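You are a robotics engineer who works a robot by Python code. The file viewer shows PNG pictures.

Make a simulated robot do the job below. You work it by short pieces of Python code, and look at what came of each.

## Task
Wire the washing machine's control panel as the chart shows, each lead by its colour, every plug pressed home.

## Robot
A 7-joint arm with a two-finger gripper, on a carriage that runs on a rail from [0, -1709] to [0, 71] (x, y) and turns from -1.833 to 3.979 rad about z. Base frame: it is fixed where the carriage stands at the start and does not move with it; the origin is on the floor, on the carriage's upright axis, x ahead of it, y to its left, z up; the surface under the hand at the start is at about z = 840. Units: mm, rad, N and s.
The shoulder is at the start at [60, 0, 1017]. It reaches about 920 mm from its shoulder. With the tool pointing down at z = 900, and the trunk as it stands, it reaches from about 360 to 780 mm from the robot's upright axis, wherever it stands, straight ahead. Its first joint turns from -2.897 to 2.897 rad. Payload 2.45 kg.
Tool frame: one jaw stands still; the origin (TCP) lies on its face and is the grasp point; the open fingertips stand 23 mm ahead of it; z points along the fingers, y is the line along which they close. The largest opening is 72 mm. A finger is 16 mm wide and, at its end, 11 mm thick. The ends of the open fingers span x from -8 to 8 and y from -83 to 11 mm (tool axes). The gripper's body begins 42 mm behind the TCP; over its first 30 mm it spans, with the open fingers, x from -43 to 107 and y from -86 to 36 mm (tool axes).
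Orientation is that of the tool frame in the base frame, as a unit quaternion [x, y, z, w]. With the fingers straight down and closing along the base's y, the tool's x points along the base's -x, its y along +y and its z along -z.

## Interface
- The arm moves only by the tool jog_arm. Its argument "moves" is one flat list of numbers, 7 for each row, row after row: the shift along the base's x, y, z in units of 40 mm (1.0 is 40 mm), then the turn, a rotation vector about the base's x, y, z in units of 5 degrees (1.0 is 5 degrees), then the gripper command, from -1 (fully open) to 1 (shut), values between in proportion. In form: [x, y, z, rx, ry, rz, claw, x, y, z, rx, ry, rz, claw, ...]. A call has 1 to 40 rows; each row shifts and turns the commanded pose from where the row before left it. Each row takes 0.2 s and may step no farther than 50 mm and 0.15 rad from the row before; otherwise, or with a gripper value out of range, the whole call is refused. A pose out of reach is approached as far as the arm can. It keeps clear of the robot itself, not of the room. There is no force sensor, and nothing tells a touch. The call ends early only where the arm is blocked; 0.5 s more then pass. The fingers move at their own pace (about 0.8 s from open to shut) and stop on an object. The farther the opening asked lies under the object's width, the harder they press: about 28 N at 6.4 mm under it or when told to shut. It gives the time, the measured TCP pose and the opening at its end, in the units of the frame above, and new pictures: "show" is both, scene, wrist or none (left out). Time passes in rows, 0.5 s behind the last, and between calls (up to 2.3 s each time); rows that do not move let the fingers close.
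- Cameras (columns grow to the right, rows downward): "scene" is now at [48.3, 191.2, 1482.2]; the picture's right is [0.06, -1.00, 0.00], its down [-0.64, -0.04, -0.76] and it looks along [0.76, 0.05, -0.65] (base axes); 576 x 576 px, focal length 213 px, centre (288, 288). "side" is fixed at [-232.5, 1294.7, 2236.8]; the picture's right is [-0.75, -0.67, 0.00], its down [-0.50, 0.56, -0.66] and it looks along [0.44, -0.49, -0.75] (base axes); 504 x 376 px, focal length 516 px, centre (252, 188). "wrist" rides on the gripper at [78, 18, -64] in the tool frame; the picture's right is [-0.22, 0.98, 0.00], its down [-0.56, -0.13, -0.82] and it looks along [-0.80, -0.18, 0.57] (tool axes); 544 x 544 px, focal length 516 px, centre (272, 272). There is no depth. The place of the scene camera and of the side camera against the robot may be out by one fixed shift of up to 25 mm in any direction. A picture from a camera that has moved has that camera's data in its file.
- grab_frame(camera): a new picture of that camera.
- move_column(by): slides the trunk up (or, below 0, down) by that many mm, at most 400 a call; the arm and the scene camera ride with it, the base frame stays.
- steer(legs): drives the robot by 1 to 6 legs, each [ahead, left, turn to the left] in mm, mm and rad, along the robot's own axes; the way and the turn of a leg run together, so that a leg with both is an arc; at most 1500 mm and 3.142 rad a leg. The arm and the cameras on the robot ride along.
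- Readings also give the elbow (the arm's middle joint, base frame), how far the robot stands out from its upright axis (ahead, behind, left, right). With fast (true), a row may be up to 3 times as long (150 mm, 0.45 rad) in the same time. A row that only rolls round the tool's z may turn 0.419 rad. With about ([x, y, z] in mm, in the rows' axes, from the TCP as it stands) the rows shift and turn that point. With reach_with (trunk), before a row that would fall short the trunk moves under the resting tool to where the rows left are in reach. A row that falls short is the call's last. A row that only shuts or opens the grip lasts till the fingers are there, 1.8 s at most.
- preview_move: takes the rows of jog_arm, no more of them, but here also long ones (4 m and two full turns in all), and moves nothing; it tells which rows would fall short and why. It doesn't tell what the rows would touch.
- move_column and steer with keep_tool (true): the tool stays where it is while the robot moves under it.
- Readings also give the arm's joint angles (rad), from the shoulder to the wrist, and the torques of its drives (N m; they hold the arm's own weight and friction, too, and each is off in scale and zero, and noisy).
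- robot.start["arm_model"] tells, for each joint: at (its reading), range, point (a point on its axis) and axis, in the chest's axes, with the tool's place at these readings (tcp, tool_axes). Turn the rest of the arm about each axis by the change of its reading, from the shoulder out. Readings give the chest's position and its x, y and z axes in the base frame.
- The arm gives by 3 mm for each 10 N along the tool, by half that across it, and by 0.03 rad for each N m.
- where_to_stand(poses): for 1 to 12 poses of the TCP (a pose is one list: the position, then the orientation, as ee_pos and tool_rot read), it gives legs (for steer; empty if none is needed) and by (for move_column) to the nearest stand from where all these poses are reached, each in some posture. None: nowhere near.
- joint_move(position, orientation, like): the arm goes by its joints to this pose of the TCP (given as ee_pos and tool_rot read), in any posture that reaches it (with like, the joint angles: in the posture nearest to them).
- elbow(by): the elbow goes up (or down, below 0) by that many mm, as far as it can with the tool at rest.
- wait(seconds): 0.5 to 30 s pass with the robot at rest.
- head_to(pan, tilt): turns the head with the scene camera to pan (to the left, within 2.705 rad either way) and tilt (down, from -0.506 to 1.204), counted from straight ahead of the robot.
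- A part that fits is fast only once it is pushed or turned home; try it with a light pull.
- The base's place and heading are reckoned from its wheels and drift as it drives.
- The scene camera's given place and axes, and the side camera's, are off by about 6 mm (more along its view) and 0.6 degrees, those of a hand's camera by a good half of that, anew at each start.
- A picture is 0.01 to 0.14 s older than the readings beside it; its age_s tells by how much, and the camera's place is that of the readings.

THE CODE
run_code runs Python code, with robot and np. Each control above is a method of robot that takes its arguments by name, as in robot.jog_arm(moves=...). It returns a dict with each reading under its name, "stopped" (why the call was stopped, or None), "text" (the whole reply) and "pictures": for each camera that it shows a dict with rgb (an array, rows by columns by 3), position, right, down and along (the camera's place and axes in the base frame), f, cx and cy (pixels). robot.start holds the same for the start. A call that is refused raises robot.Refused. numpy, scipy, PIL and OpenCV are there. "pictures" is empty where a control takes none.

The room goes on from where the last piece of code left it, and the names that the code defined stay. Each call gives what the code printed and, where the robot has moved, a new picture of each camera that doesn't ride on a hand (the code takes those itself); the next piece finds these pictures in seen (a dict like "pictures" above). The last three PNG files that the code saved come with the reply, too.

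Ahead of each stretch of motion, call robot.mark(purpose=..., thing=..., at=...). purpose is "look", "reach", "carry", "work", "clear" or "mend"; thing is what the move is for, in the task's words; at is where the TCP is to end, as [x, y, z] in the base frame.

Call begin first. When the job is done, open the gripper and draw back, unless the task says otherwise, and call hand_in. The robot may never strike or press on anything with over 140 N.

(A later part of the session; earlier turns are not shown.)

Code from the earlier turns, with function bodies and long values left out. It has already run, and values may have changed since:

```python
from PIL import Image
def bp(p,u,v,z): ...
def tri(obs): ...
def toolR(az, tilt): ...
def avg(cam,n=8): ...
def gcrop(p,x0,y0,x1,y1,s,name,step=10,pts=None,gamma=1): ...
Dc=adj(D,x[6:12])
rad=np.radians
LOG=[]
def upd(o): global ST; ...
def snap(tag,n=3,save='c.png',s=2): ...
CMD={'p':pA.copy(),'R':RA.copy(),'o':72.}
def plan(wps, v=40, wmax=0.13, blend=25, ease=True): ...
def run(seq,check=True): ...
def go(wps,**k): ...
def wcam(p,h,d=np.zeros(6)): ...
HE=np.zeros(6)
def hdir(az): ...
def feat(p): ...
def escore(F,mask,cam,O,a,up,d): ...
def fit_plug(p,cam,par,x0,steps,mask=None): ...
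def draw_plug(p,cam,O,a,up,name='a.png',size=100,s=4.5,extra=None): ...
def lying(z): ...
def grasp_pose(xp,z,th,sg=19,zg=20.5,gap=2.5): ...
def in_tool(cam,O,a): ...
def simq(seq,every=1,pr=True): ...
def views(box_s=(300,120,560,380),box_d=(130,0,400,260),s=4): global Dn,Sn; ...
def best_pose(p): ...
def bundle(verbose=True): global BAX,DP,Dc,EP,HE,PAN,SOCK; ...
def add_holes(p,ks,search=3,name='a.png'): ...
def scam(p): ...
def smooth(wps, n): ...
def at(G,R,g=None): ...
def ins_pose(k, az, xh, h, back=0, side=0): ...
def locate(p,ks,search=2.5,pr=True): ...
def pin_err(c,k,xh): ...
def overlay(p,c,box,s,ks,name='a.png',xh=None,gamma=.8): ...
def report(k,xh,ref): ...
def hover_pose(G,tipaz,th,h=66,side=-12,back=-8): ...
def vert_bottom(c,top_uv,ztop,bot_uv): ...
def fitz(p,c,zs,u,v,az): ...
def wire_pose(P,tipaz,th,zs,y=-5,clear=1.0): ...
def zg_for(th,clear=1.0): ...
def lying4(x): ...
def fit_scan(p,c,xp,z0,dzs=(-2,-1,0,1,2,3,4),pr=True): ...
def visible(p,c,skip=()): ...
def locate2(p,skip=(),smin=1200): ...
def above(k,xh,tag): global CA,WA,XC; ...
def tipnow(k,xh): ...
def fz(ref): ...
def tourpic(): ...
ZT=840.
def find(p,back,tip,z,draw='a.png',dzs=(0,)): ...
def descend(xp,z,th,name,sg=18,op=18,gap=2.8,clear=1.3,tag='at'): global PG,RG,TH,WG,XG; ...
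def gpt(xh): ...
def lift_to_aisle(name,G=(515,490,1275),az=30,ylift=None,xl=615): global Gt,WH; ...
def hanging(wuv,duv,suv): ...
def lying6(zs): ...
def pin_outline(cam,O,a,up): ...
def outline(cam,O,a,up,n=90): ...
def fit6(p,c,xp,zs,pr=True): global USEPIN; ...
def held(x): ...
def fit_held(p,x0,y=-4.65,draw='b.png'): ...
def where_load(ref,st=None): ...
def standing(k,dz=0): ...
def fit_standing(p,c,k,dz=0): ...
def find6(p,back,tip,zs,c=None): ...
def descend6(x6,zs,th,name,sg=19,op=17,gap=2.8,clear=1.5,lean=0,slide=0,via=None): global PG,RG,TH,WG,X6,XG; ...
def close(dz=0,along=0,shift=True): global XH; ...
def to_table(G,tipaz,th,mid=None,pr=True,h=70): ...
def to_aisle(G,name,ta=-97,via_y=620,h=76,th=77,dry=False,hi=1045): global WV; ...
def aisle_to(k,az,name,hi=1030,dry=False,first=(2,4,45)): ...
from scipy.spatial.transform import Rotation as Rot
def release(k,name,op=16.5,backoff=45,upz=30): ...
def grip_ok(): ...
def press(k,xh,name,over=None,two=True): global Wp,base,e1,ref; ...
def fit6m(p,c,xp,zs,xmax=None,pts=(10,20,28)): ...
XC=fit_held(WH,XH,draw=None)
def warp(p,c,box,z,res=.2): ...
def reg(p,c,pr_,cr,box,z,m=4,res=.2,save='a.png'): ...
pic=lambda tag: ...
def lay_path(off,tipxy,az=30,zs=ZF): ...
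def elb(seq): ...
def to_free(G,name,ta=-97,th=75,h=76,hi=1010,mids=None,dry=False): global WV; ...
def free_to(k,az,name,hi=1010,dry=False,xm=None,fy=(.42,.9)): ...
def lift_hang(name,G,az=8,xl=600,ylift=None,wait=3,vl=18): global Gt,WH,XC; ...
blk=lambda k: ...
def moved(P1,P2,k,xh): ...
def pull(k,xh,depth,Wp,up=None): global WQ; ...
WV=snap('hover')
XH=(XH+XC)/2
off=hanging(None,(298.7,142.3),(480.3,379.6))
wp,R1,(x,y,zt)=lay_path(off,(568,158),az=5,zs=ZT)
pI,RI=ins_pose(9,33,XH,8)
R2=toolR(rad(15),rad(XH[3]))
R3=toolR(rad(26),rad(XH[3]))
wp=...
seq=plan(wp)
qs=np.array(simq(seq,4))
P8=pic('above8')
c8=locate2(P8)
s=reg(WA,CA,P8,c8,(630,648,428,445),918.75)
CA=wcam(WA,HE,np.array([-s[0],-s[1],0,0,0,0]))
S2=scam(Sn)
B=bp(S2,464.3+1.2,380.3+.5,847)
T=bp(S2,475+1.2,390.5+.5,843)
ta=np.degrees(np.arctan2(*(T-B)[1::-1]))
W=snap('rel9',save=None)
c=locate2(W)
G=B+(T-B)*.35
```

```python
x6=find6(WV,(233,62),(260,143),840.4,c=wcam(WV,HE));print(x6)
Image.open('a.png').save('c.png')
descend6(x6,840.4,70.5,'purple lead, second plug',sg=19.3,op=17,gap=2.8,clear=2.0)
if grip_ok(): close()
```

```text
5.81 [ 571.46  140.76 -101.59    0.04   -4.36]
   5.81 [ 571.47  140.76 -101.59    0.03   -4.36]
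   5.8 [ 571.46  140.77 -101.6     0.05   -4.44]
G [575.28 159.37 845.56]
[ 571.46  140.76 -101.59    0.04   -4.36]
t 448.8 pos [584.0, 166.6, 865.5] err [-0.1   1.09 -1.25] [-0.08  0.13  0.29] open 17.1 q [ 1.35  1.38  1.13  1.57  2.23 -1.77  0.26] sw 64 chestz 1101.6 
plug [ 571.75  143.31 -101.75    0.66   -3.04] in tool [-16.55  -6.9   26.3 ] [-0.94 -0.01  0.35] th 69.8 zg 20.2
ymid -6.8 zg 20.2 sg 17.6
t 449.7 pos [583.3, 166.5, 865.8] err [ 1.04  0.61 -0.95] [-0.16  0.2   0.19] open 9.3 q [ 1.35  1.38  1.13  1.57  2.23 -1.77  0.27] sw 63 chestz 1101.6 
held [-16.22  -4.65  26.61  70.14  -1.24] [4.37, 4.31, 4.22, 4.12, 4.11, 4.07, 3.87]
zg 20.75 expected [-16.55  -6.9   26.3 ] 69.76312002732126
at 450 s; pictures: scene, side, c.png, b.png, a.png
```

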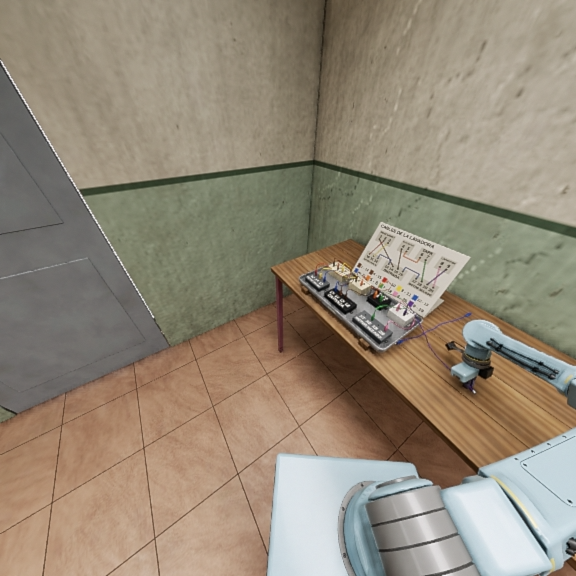

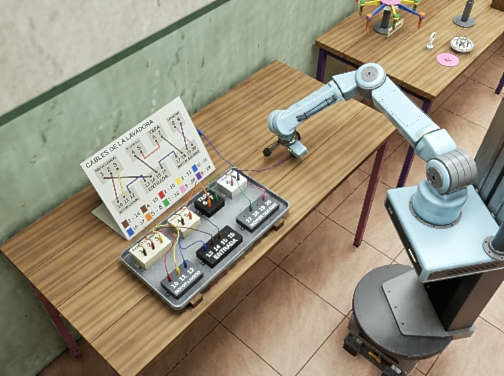

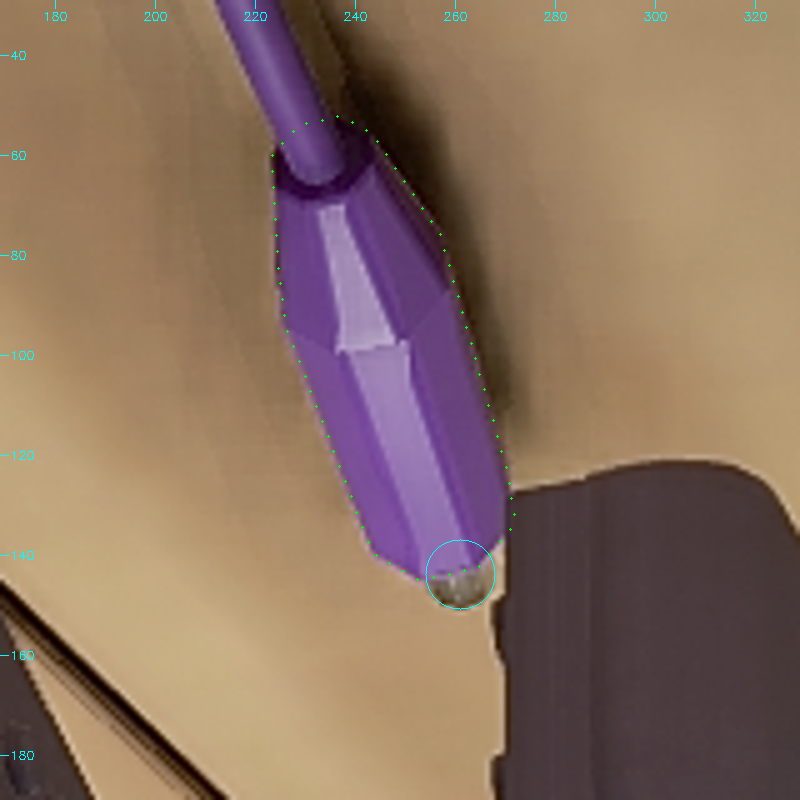

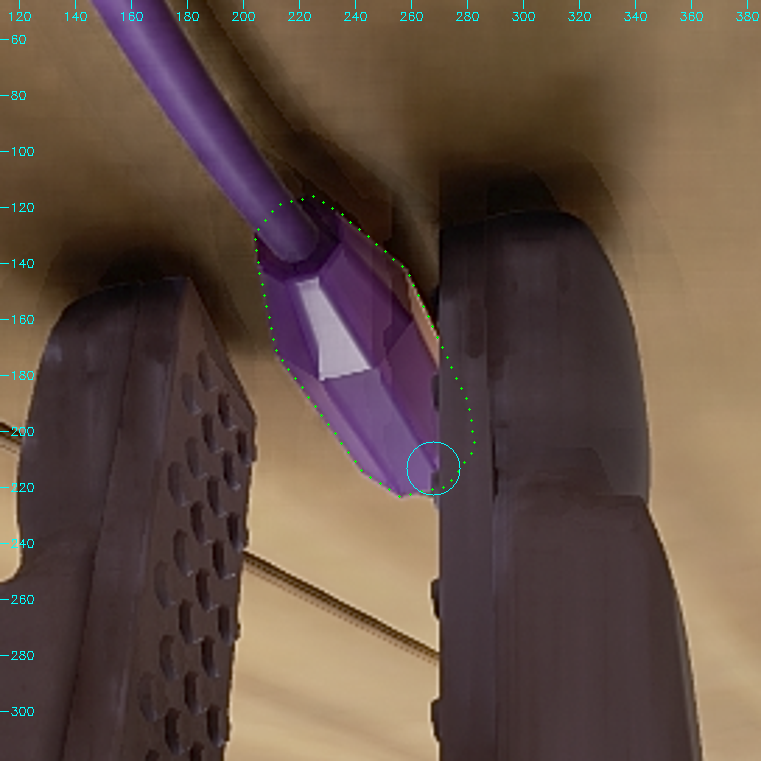

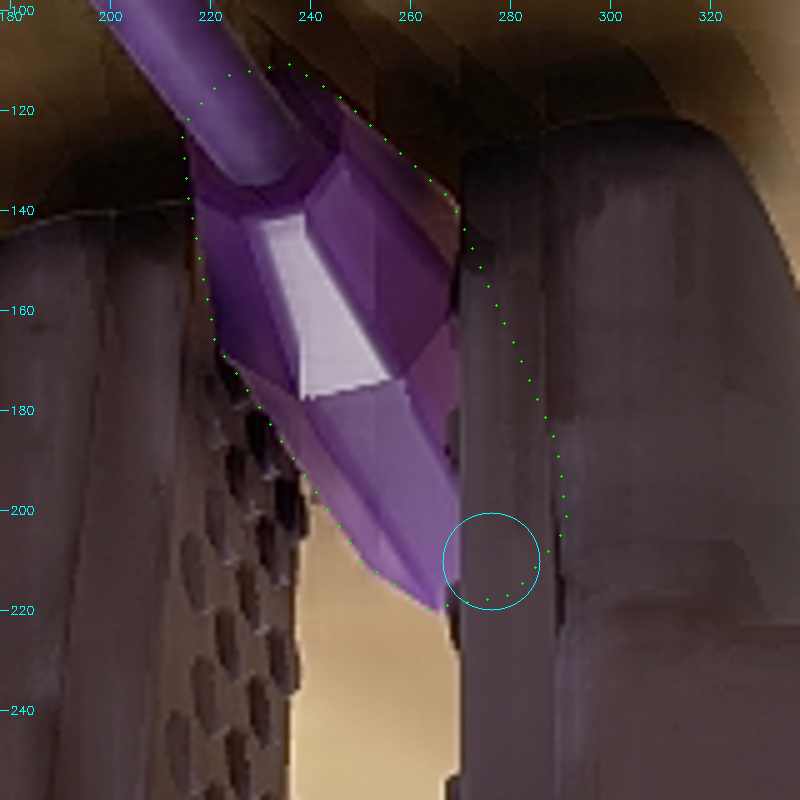

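```python
p0=CMD['p'].copy();R0_=CMD['R'].copy();pI,RI=ins_pose(19,21,XH,8)
wp=[(p0+[-2,10,55],R0_,0,24),([540,290,1005],toolR(rad(56),rad(20)),0),([480,425,1040],toolR(rad(28),rad(XH[3]-8)),0),([pI[0],pI[1]-3,1015],RI,0,32),(pI+[0,0,30],RI,0,28),(pI,RI,0,12)]
seq=plan(wp,v=42,wmax=.14);qs=np.array(simq(seq,3));print(qs.min(0),qs.max(0),elb(seq)[:,2].min())
assert qs[:,4].max()<2.86 and qs[:,6].max()<2.9
robot.mark(purpose='carry',thing='purple plug to socket 19',at=[float(v) for v in pI])
run(seq);print(ST['elbow']);above(19,XH,'above19');views(box_s=(330,240,460,370),box_d=(160,140,310,280),s=5)
```

```text
0 [581.84 167.99 878.29] [ 1.35  1.36  1.15  1.58  2.26 -1.78  0.27] 0.0 0.02 
3 [572.46 198.01 937.89] [ 1.37  1.25  1.23  1.65  2.34 -1.7   0.33] 0.0 0.13 
6 [551.48 257.46 981.26] [ 1.44  1.17  1.31  1.81  2.24 -1.29  0.47] 0.0 0.14 
9 [ 527.28  318.62 1012.42] [ 1.46  1.12  1.38  2.02  1.81 -0.95  0.94] 0.0 0.25 
12 [ 499.18  381.84 1028.81] [ 1.34  1.13  1.38  2.22  1.17 -1.12  1.85] 0.0 0.3 
15 [ 473.14  448.77 1023.39] [ 1.05  1.22  1.26  2.26  1.04 -1.77  2.57] 0.0 0.27 
18 [469.68 463.78 962.7 ] [ 0.94  1.33  1.13  2.21  0.97 -1.94  2.74] 0.0 0.02 
20 [469.68 463.78 945.1 ] [ 0.93  1.36  1.09  2.2   0.94 -1.95  2.76] 0.0 0.01 
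[ 0.93  1.12  1.09  1.58  0.94 -1.95  0.27] [ 1.47  1.36  1.39  2.28  2.34 -0.93  2.76] 1167.5571278251334
t 454.3 pos [469.6, 465.0, 944.1] err [-0.08  1.22 -1.  ] [0.07 0.12 0.33] open 9.3 q [ 0.98  1.46  1.2   2.2   0.92 -1.98  2.64] sw 71 chestz 1096.7 
[440.5, 129.3, 1128.4]
 hole 17 [-0.93  0.53] 14580 
held [-16.17  -4.65  26.56  70.09 -22.43] [3.58, 3.57, 3.5, 3.48, 3.42, 3.36, 2.92]
pin err (array([0.57, 0.81, 7.25]), array([-0.12,  0.09])) with earlier fit [0.59 0.82 7.19]
at 454 s; pictures: scene, side, c.png, a.png, b.png
```

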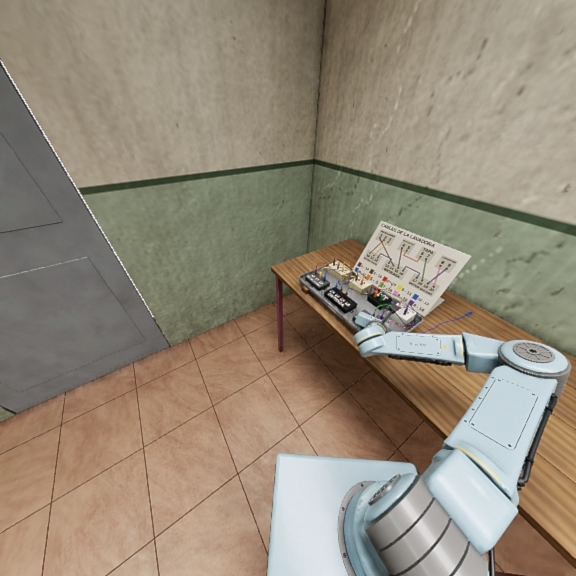

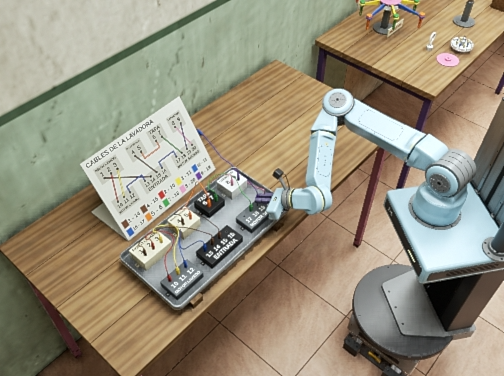

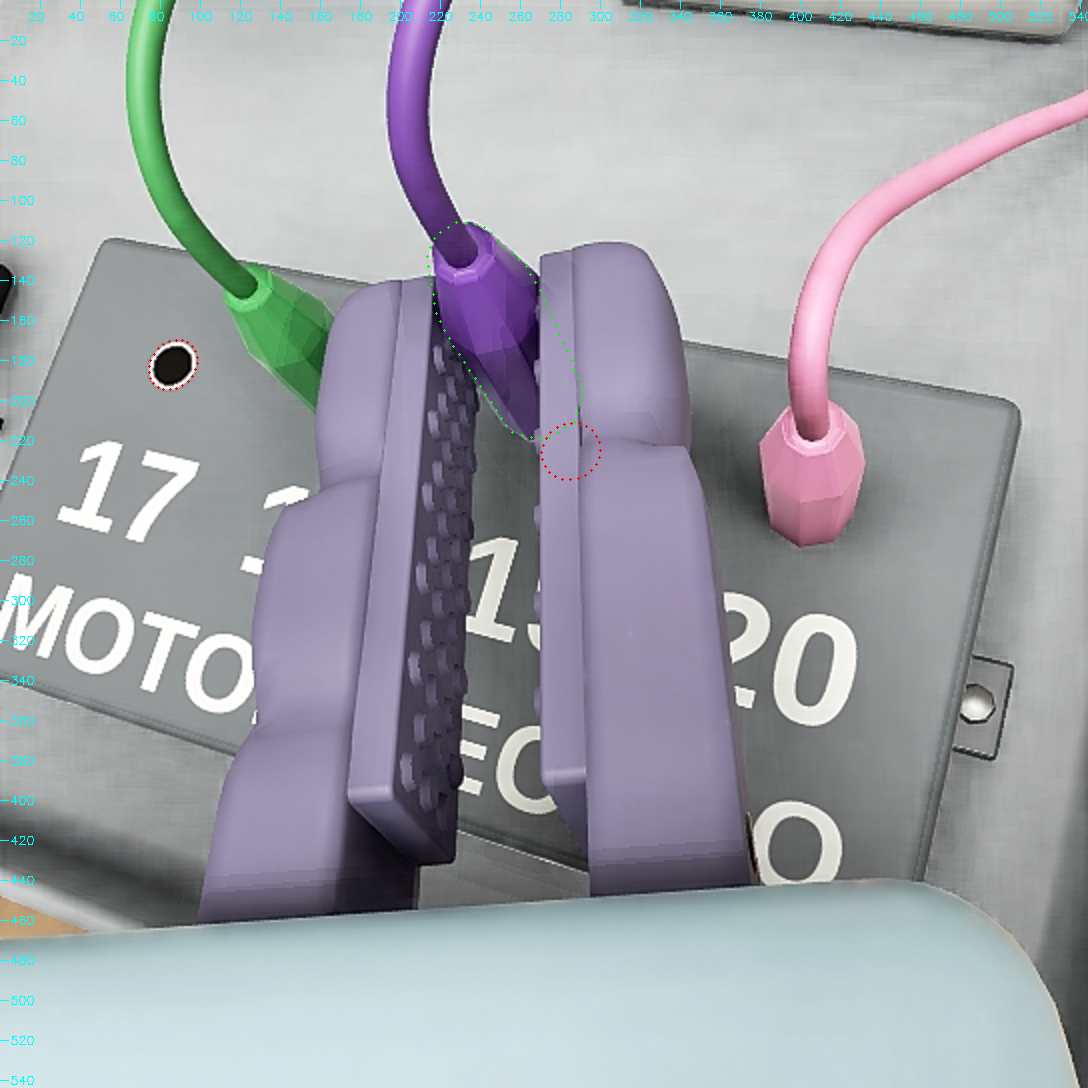

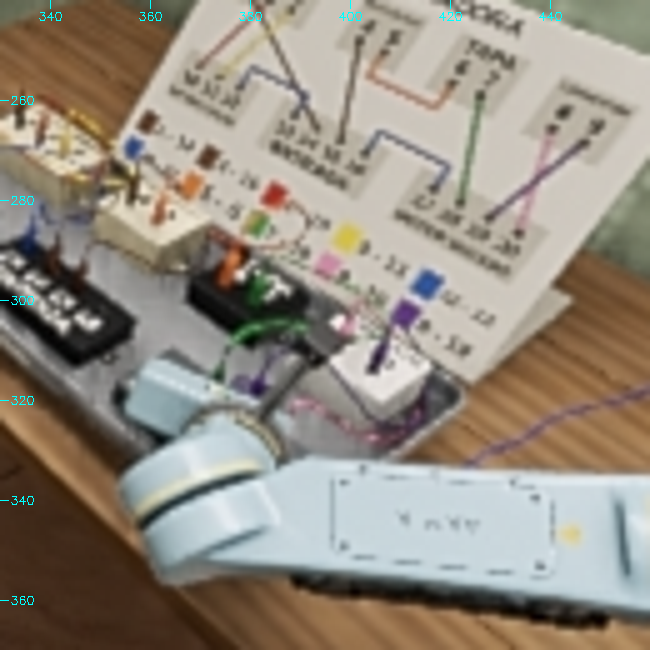

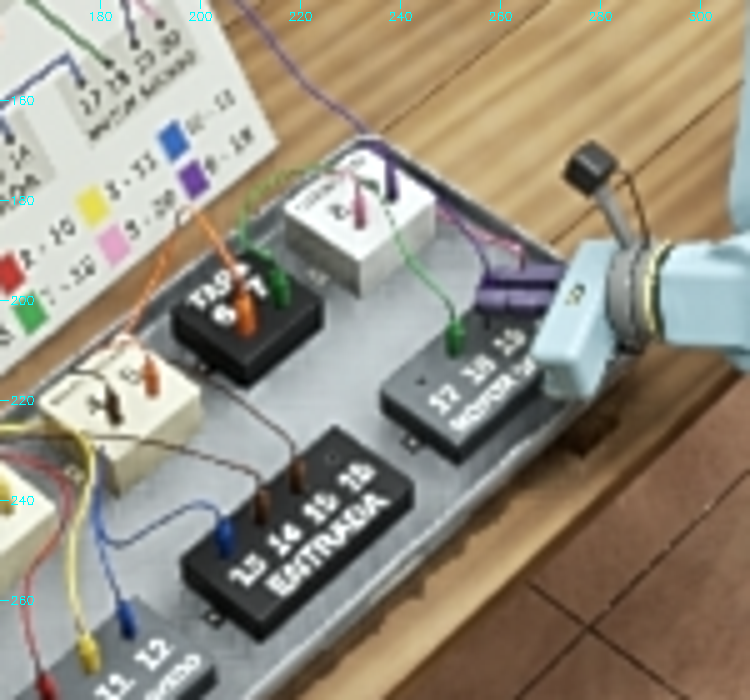

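```python
XH=np.r_[(XH[:4]+XC[:4])/2,XH[4]]
LOGSAG=ST['ee_pos'][2]-CMD['p'][2]
ok=press(19,XH,'purple',over=8.5,two=False)
```

```text
t 456.1 pos [468.5, 463.5, 926.2] err [-0.6   0.54  6.82] [ 0.45 -1.07  0.29] open 9.3 q [ 0.97  1.5   1.16  2.18  0.87 -2.01  2.67] sw 72 chestz 1095.5 
   tip [ -0.62   0.07 -10.46] Fz -22.0
 hole 17 [-0.64 -0.32] 13438 
   by camera [-0.16 -0.17 -9.55]
t 456.6 pos [469.0, 463.7, 926.7] err [-0.1   0.74 -2.99] [-0.1  -0.    0.18] open 9.3 q [ 0.97  1.49  1.16  2.19  0.89 -2.    2.66] sw 71 chestz 1097.0 
   up 3.5 pull Fz 2.5 moved [ 0.06 -0.01  0.07]
HOLDS
at 457 s; pictures: scene, side, b.png
```

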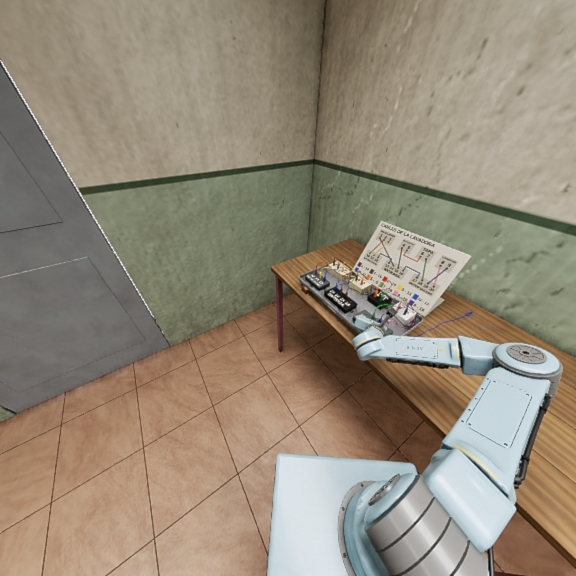

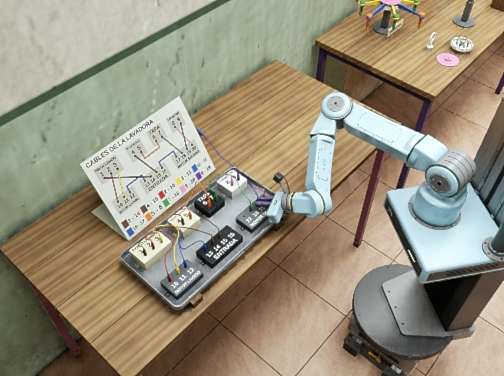

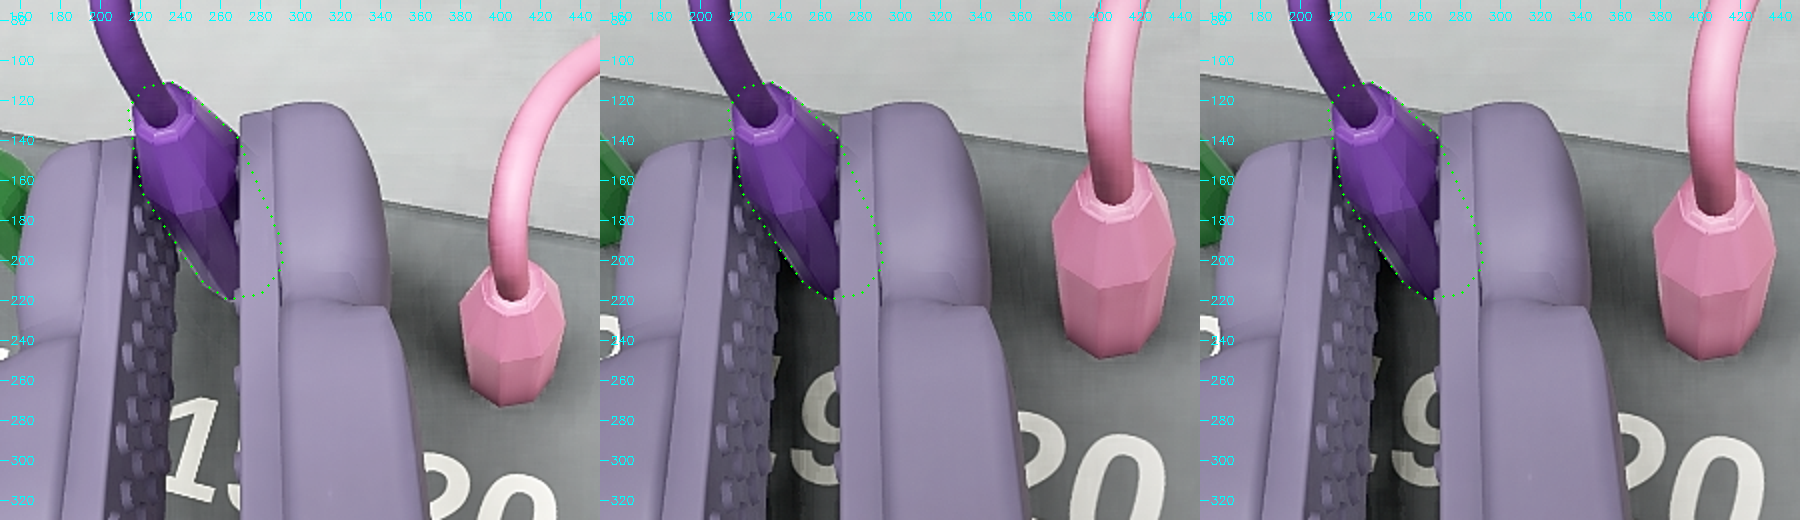

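```python
release(19,'purple',op=15.8)
W=snap('rel19',save='a.png');c=locate2(W)
for k in(18,19,20): print(fit_standing(W,c,k,0))
Ph=pic('hang');ch=wcam(Ph,HE)
for n,uv,z in [('tip',(104,358),843),('back',(113,321),845),('w',(125,280),842),('w',(137,255),842),('w',(142,215),842),('w',(146,190),842),('w',(153,165),842),('w',(156,125),842),('w',(166,92),842),('w',(178,57),842),('w',(188,15),842),('chart corner',(103,151),840),('chart edge',(10,163),840),('rim corner',(92,205),893),('rim side',(97,300),893)]:
    print(n,bp(ch,*uv,z))
print('chart top right',tri([(scam(avg('scene',2)),471.5,255),(Dc,180.5,96)]))
gcrop(Ph,0,0,272,400,3,'b.png',step=20);
```

```text
t 458.1 pos [426.4, 445.1, 957.2] err [-1.76  1.06  0.01] [-0.11  0.09  0.2 ] open 15.8 q [ 1.    1.55  1.28  2.34  1.06 -2.27  2.72] sw 79 chestz 1097.4 
 hole 17 [-0.25  0.5 ] 10262 
(array([  0.  ,   0.03, -13.25,  -1.17,  -0.69]), np.float64(5.392524086672351))
(array([ -0.12,   0.14, -17.52,   1.25,  -0.81]), np.float64(4.877720659402418))
(array([-0.38,  0.02, 26.56,  3.14, -0.59]), np.float64(3.907458568368429))
tip [516.82 400.03 843.  ]
back [554.48 391.08 845.  ]
w [597.61 381.47 842.  ]
w [623.94 369.17 842.  ]
w [667.55 365.5  842.  ]
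w [695.33 362.14 842.  ]
w [723.27 355.23 842.  ]
w [769.72 353.62 842.  ]
w [808.05 343.31 842.  ]
w [849.22 330.51 842.  ]
w [900.39 320.13 842.  ]
chart corner [745.74 416.84 840.  ]
chart edge [741.32 534.28 840.  ]
rim corner [664.51 394.17 893.  ]
rim side [570.05 382.78 893.  ]
chart top right (array([ 882.35,  425.52, 1115.95]), [array([ 0.1, -0.1]), array([0. , 0.1])])
at 458 s; pictures: scene, side, a.png, b.png
```

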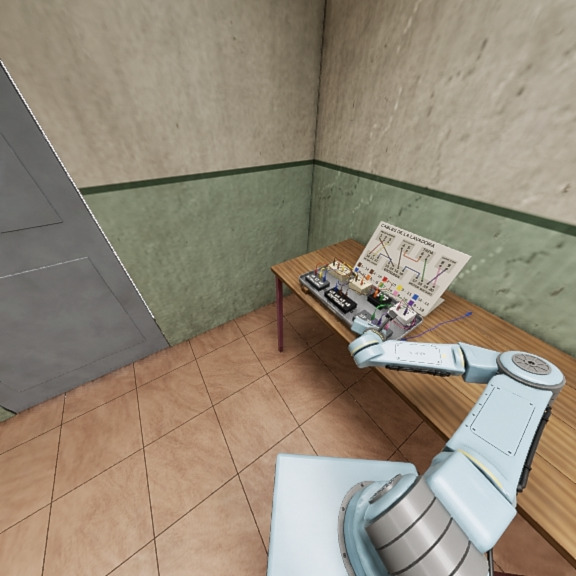

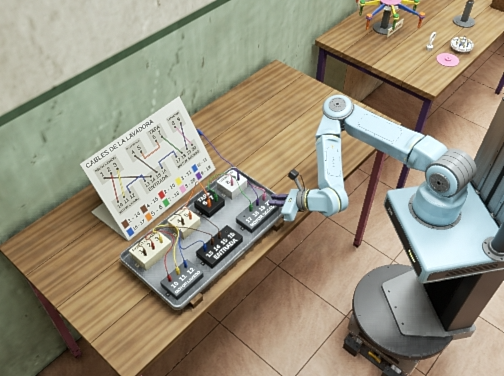

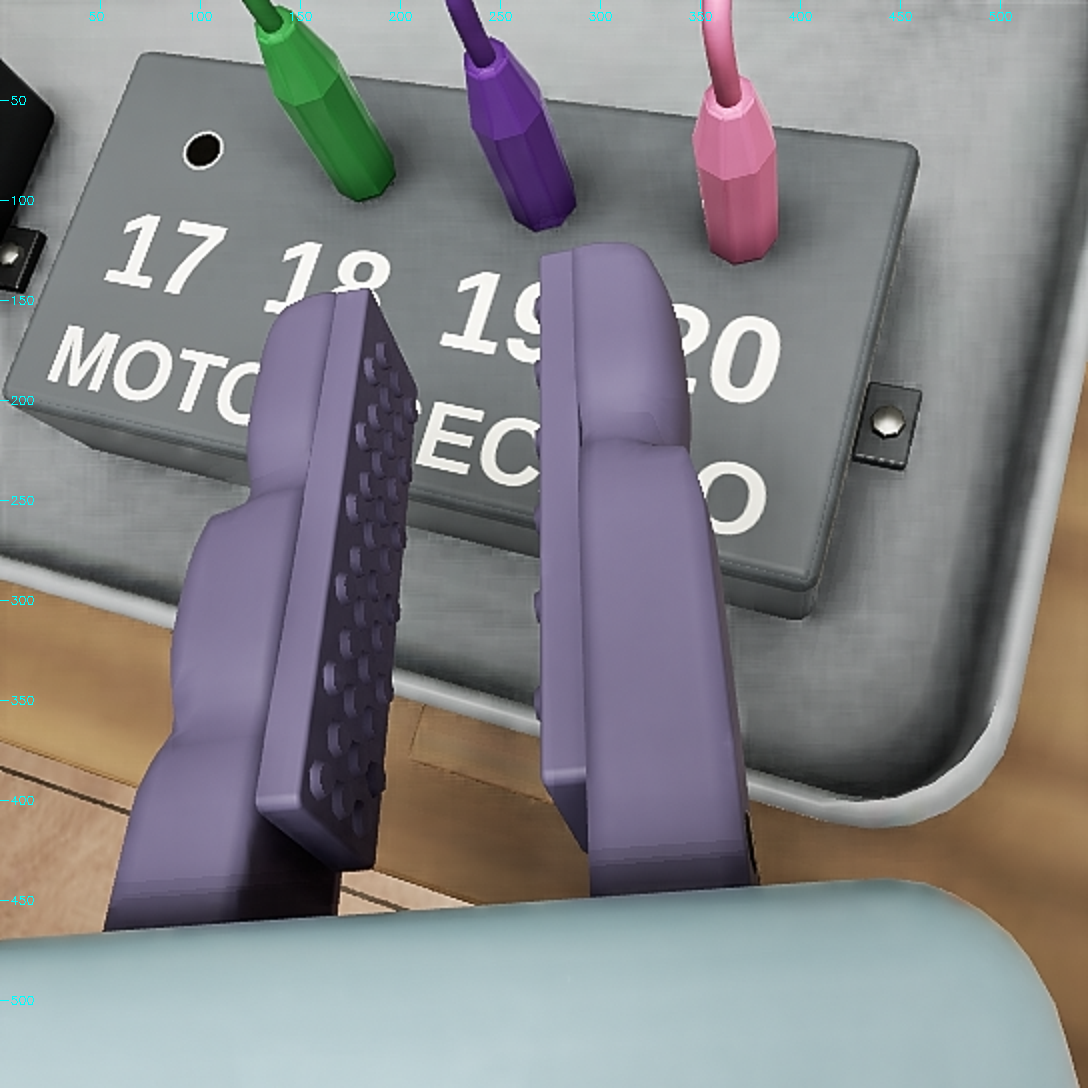

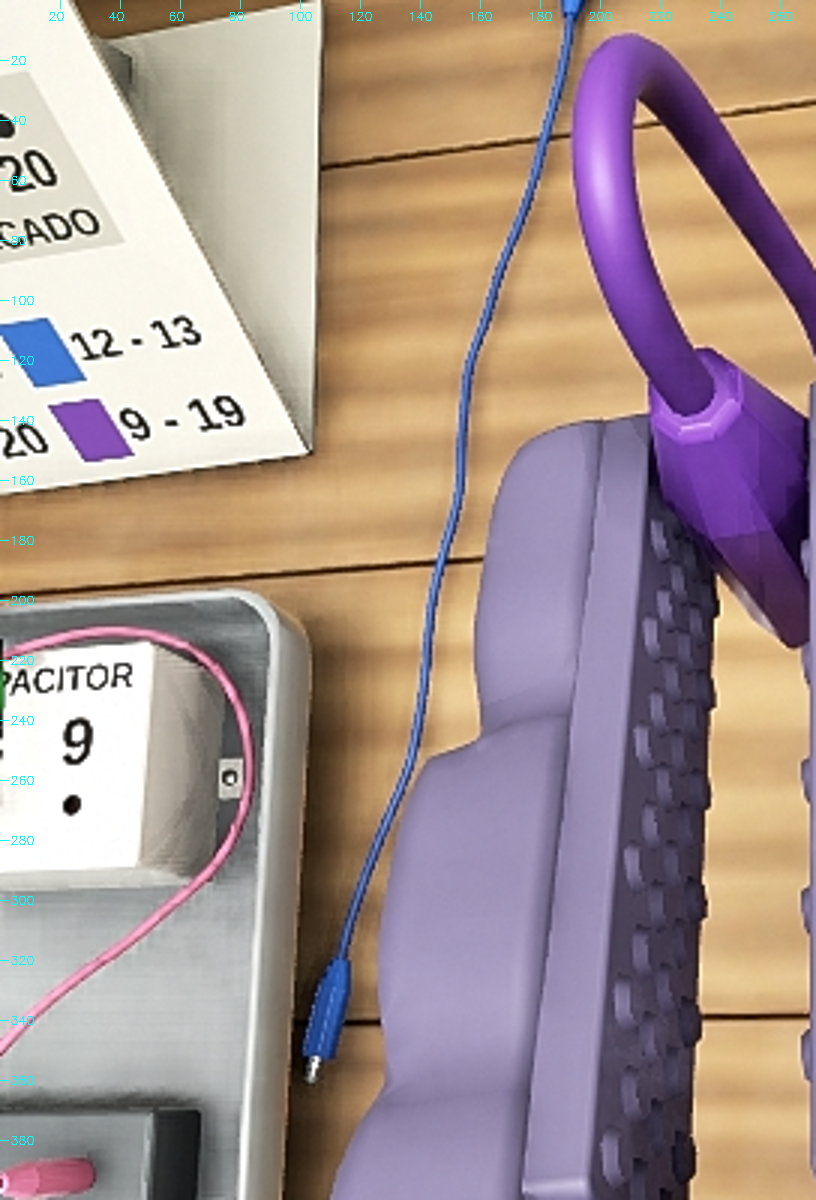

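```python
for l in LOG:
    if 76<l['t']<87: 
        R=Rot.from_quat(l['tool_rot']).as_matrix();print(l['t'],l['ee_pos'],l['opening'],round(np.degrees(np.arctan2(R[1,0],R[0,0]))), np.round(l['cmd']['p'],1) if 'cmd' in l else '')
PW=np.array([698,361.5]);pw,Rw=wire_pose(PW,171,90,ZT,y=-6,clear=-.6);print(pw)
ph=pw+[4,-3,50]
seq=plan([([432,415,1020],toolR(rad(18),rad(60)),16),([560,350,1035],toolR(rad(4),rad(28)),16),(ph+[-14,-2,42],toolR(rad(-8),rad(3)),16),(ph,Rw,16,24)],v=44,wmax=.145)
qs=np.array(simq(seq,3));print(qs.min(0),qs.max(0),elb(seq)[:,2].min());assert qs[:,4].max()<2.86 and qs[:,6].max()<2.9
robot.mark(purpose='reach',thing='blue lead (for 16-17), by its wire',at=[float(v) for v in ph])
run(seq);WV=snap('over_wire');views(box_s=(380,240,520,380),box_d=(160,90,300,230),s=5)
```

```text
78.8 [539.9, 352.8, 884.8] 13.0 -8 [539.2 353.9 885. ]
79.9 [538.7, 355.7, 864.7] 13.0 -8 [539.3 355.8 862.2]
80.4 [538.3, 357.2, 864.5] 1.0 -8 [539.7 358.3 862.2]
82.0 [592.2, 287.7, 867.3] 1.0 -8 [590. 288. 867.]
83.9 [541.2, 300.2, 917.7] 20.0 -20 [540.1 299.  918.5]
85.3 [518.1, 297.9, 864.1] 17.5 -13 [517.5 297.5 865.4]
86.2 [517.5, 299.0, 864.3] 9.0 -13 [518.  299.9 865.4]
[697.06 355.57 862.4 ]
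0 [429.28 435.56 975.52] [ 1.03  1.5   1.34  2.37  1.16 -2.25  2.71] 0.0 0.1 
3 [ 482.16  389.53 1025.88] [ 1.21  1.34  1.56  2.22  1.53 -1.9   2.39] 0.0 0.14 
6 [ 567.72  350.03 1030.1 ] [ 1.25  1.31  1.57  1.82  1.9  -1.74  2.  ] 0.0 0.15 
9 [670.24 350.5  965.07] [ 1.05  1.42  1.44  1.13  2.22 -1.77  1.65] 0.0 0.27 
12 [701.06 352.57 912.4 ] [ 0.92  1.51  1.39  0.78  2.3  -1.8   1.49] 0.0 0.05 
[ 0.92  1.31  1.34  0.78  1.16 -2.25  1.49] [ 1.26  1.51  1.59  2.38  2.3  -1.71  2.71] 1114.4500809241665
t 461.1 pos [699.8, 353.7, 910.7] err [-1.26  1.13 -1.7 ] [0.12 0.11 0.28] open 15.8 q [ 0.93  1.63  1.69  0.78  2.1  -1.97  1.57] sw 98 chestz 1100.0
at 461 s; pictures: scene, side, c.png, a.png, b.png
```

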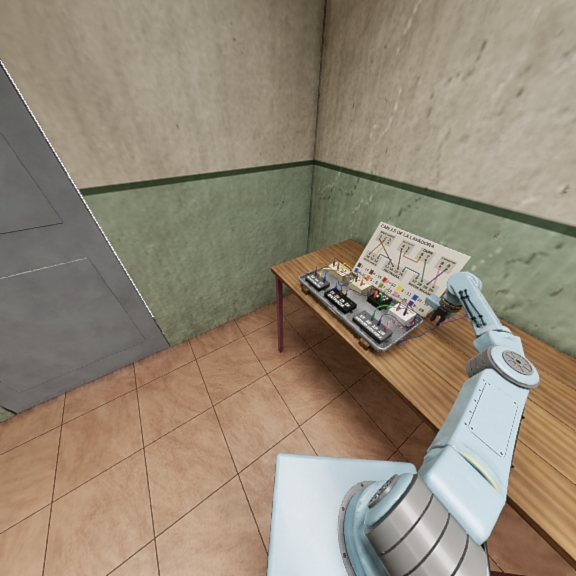

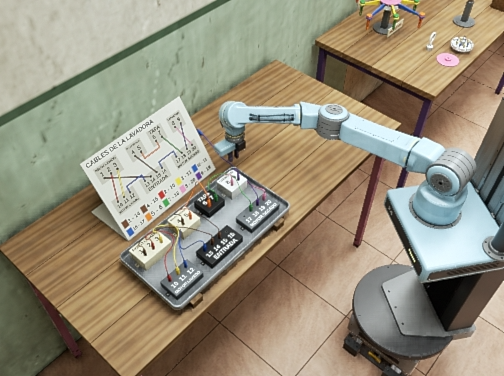

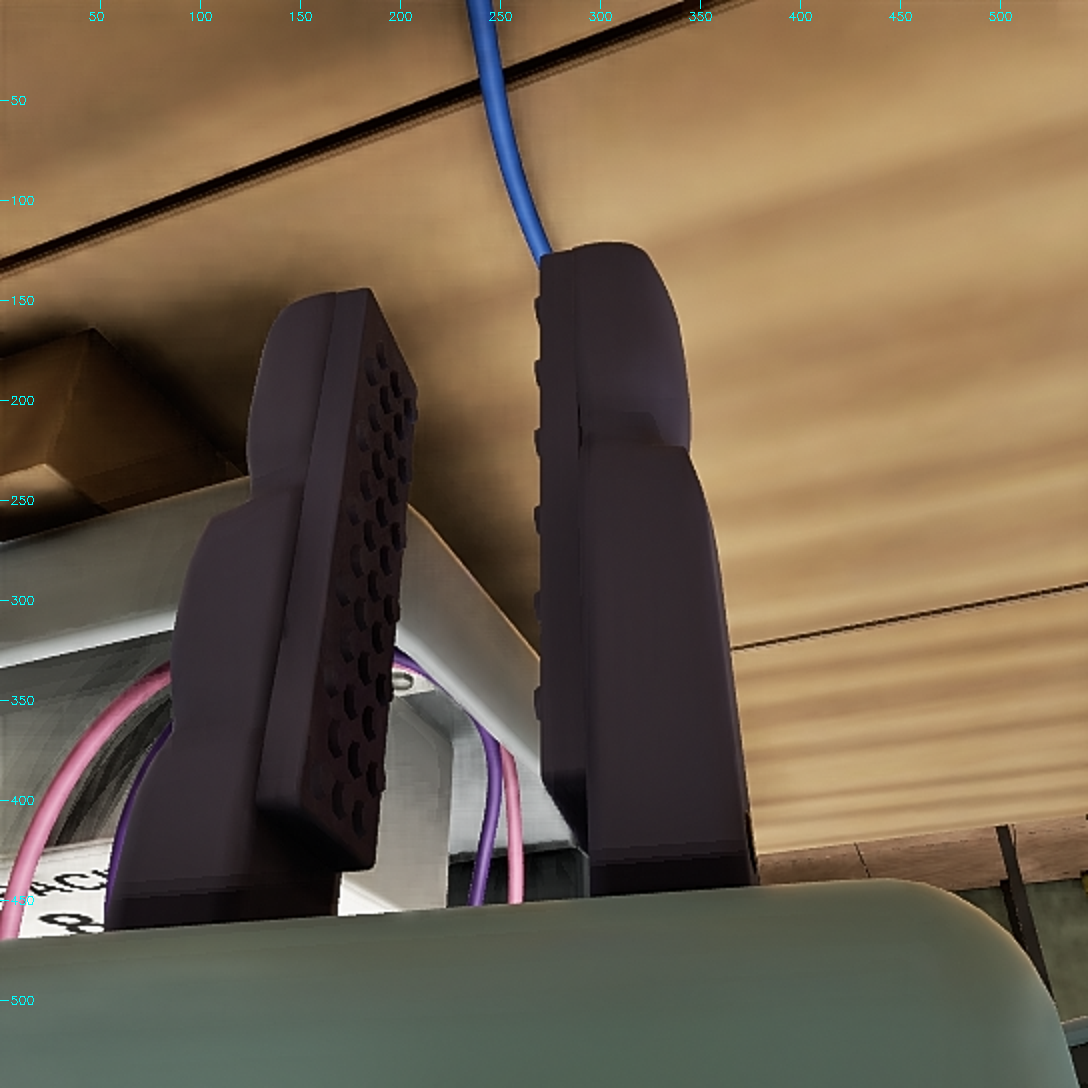

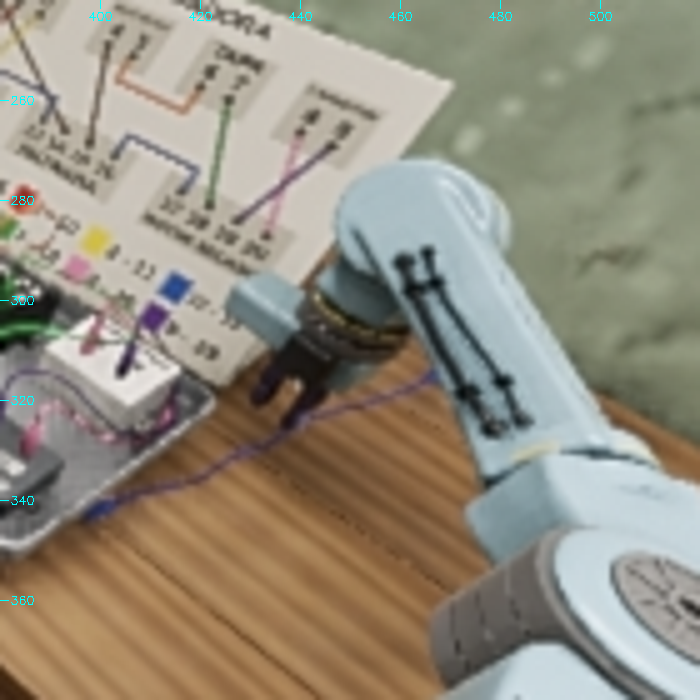

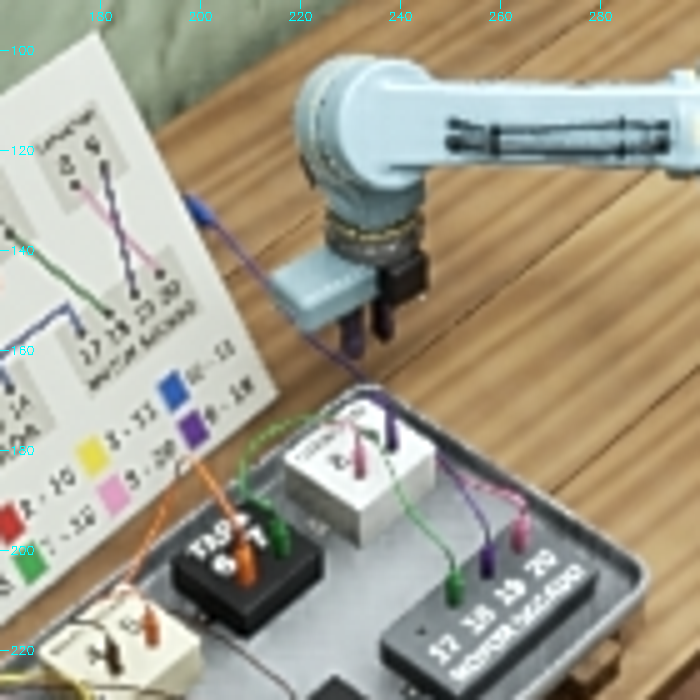

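```python
c=wcam(WV,HE);pts=np.array([bp(c,*uv,842) for uv in((240,0),(246,42),(256,92),(272,128))]);print(pts)
PW=np.array([698,np.interp(698,pts[::-1,0],pts[::-1,1])]);print(PW)
pw,Rw=wire_pose(PW,170,90,ZT,y=-6.5,clear=0.4);pw=pw+[1,-1,0];print(pw)
robot.mark(purpose='reach',thing='blue lead (for 16-17), by its wire',at=[float(v) for v in pw])
go([(pw+[0,0,12],Rw,14,22),(pw,Rw,14,8)])
WG=snap('at_wire');c=wcam(WG,HE)
```

```text
[[710.98 358.19 842.  ]
 [700.32 361.27 842.  ]
 [685.17 364.78 842.  ]
 [671.41 365.21 842.  ]]
[698.  361.8]
[697.87 354.4  863.4 ]
t 462.3 pos [697.1, 355.3, 864.1] err [-0.77  0.9   0.7 ] [0.24 0.09 0.36] open 14.0 q [ 0.92  1.68  1.66  0.78  2.03 -1.88  1.54] sw 97 chestz 1100.1
at 462 s; pictures: scene, side, c.png
```

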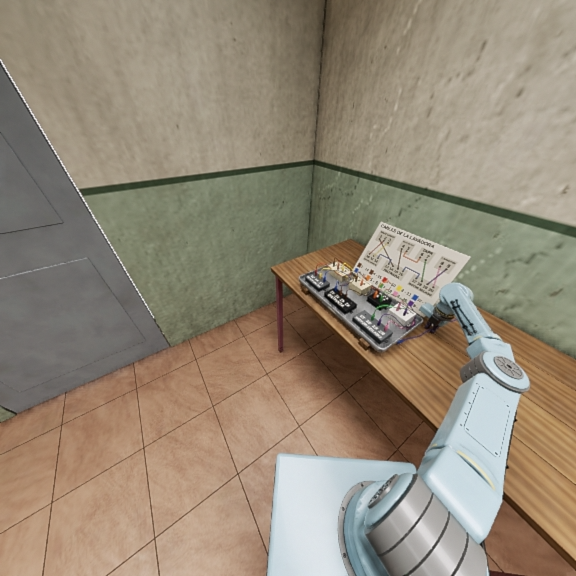

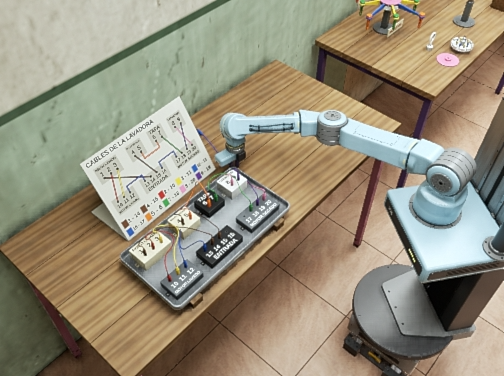

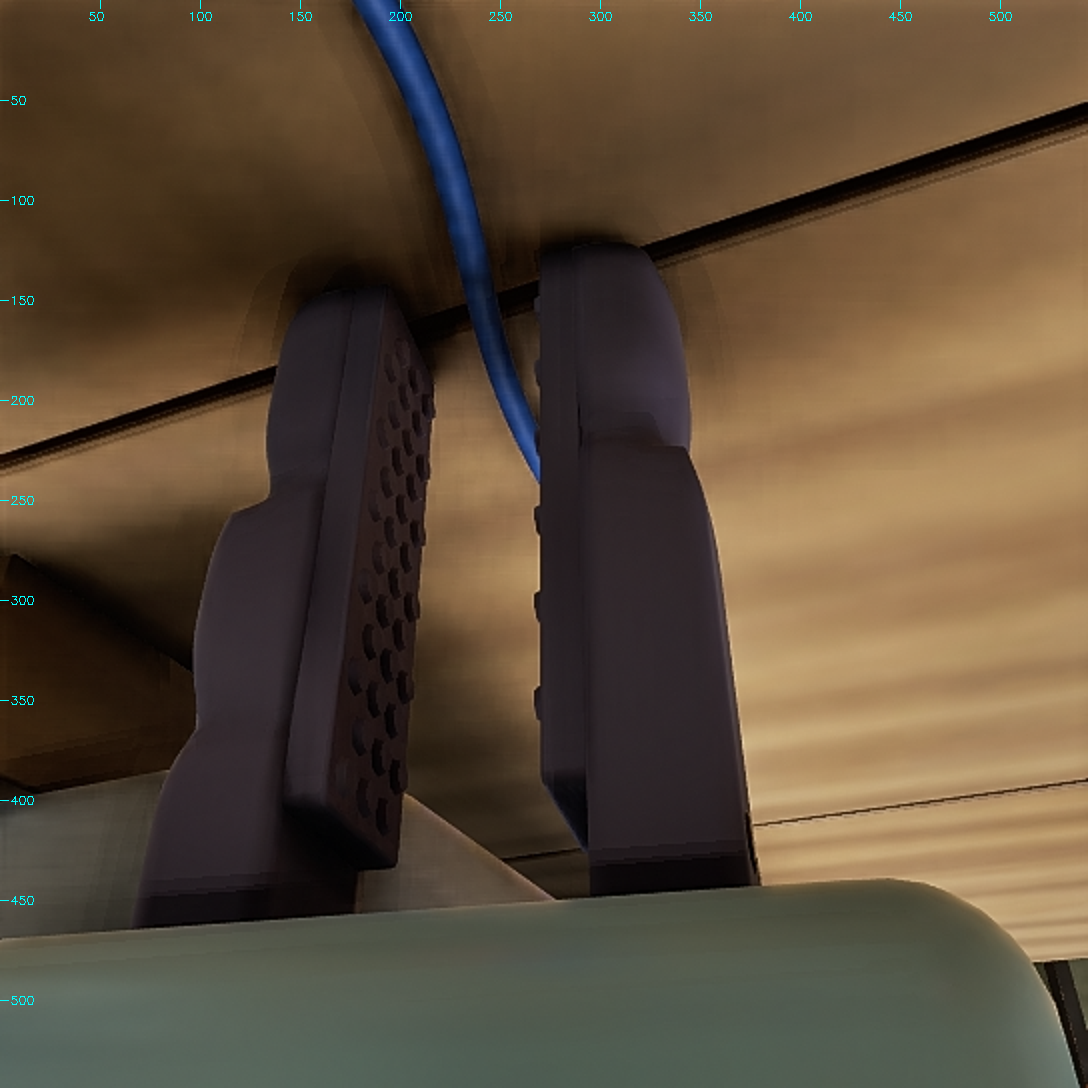

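```python
pc=CMD['p']+Rw@np.array([0,-2,0])
run([(pc,Rw,0),(pc,Rw,0)],check=False)
W=snap('pinch',save='a.png');assert ST['opening']>0.5
Rd=toolR(rad(6),0);end=np.array([676,222,869.5])
robot.mark(purpose='carry',thing='blue lead (for 16-17), out from under the rim',at=[float(v) for v in end])
go([(pc+[0,-6,6],Rw,0,10),(end,Rd,0,24)])
print(ST['elbow']);W=snap('dragged');views(box_s=(380,280,540,420),box_d=(180,90,330,220),s=5)
```

```text
t 462.8 pos [697.7, 357.3, 862.6] err [-0.52  0.93 -0.8 ] [ 0.11 -0.01  0.13] open 2.1 q [ 0.92  1.68  1.66  0.77  2.03 -1.88  1.54] sw 97 chestz 1100.1 
t 464.9 pos [675.1, 222.4, 867.8] err [-0.9  0.4 -1.7] [ 0.11  0.01 -0.16] open 1.6 q [ 1.28  1.72  1.68  1.18  2.04 -1.97  1.36] sw 100 chestz 1101.1 
[428.0, 12.1, 1038.5]
at 465 s; pictures: scene, side, c.png, a.png, b.png
```

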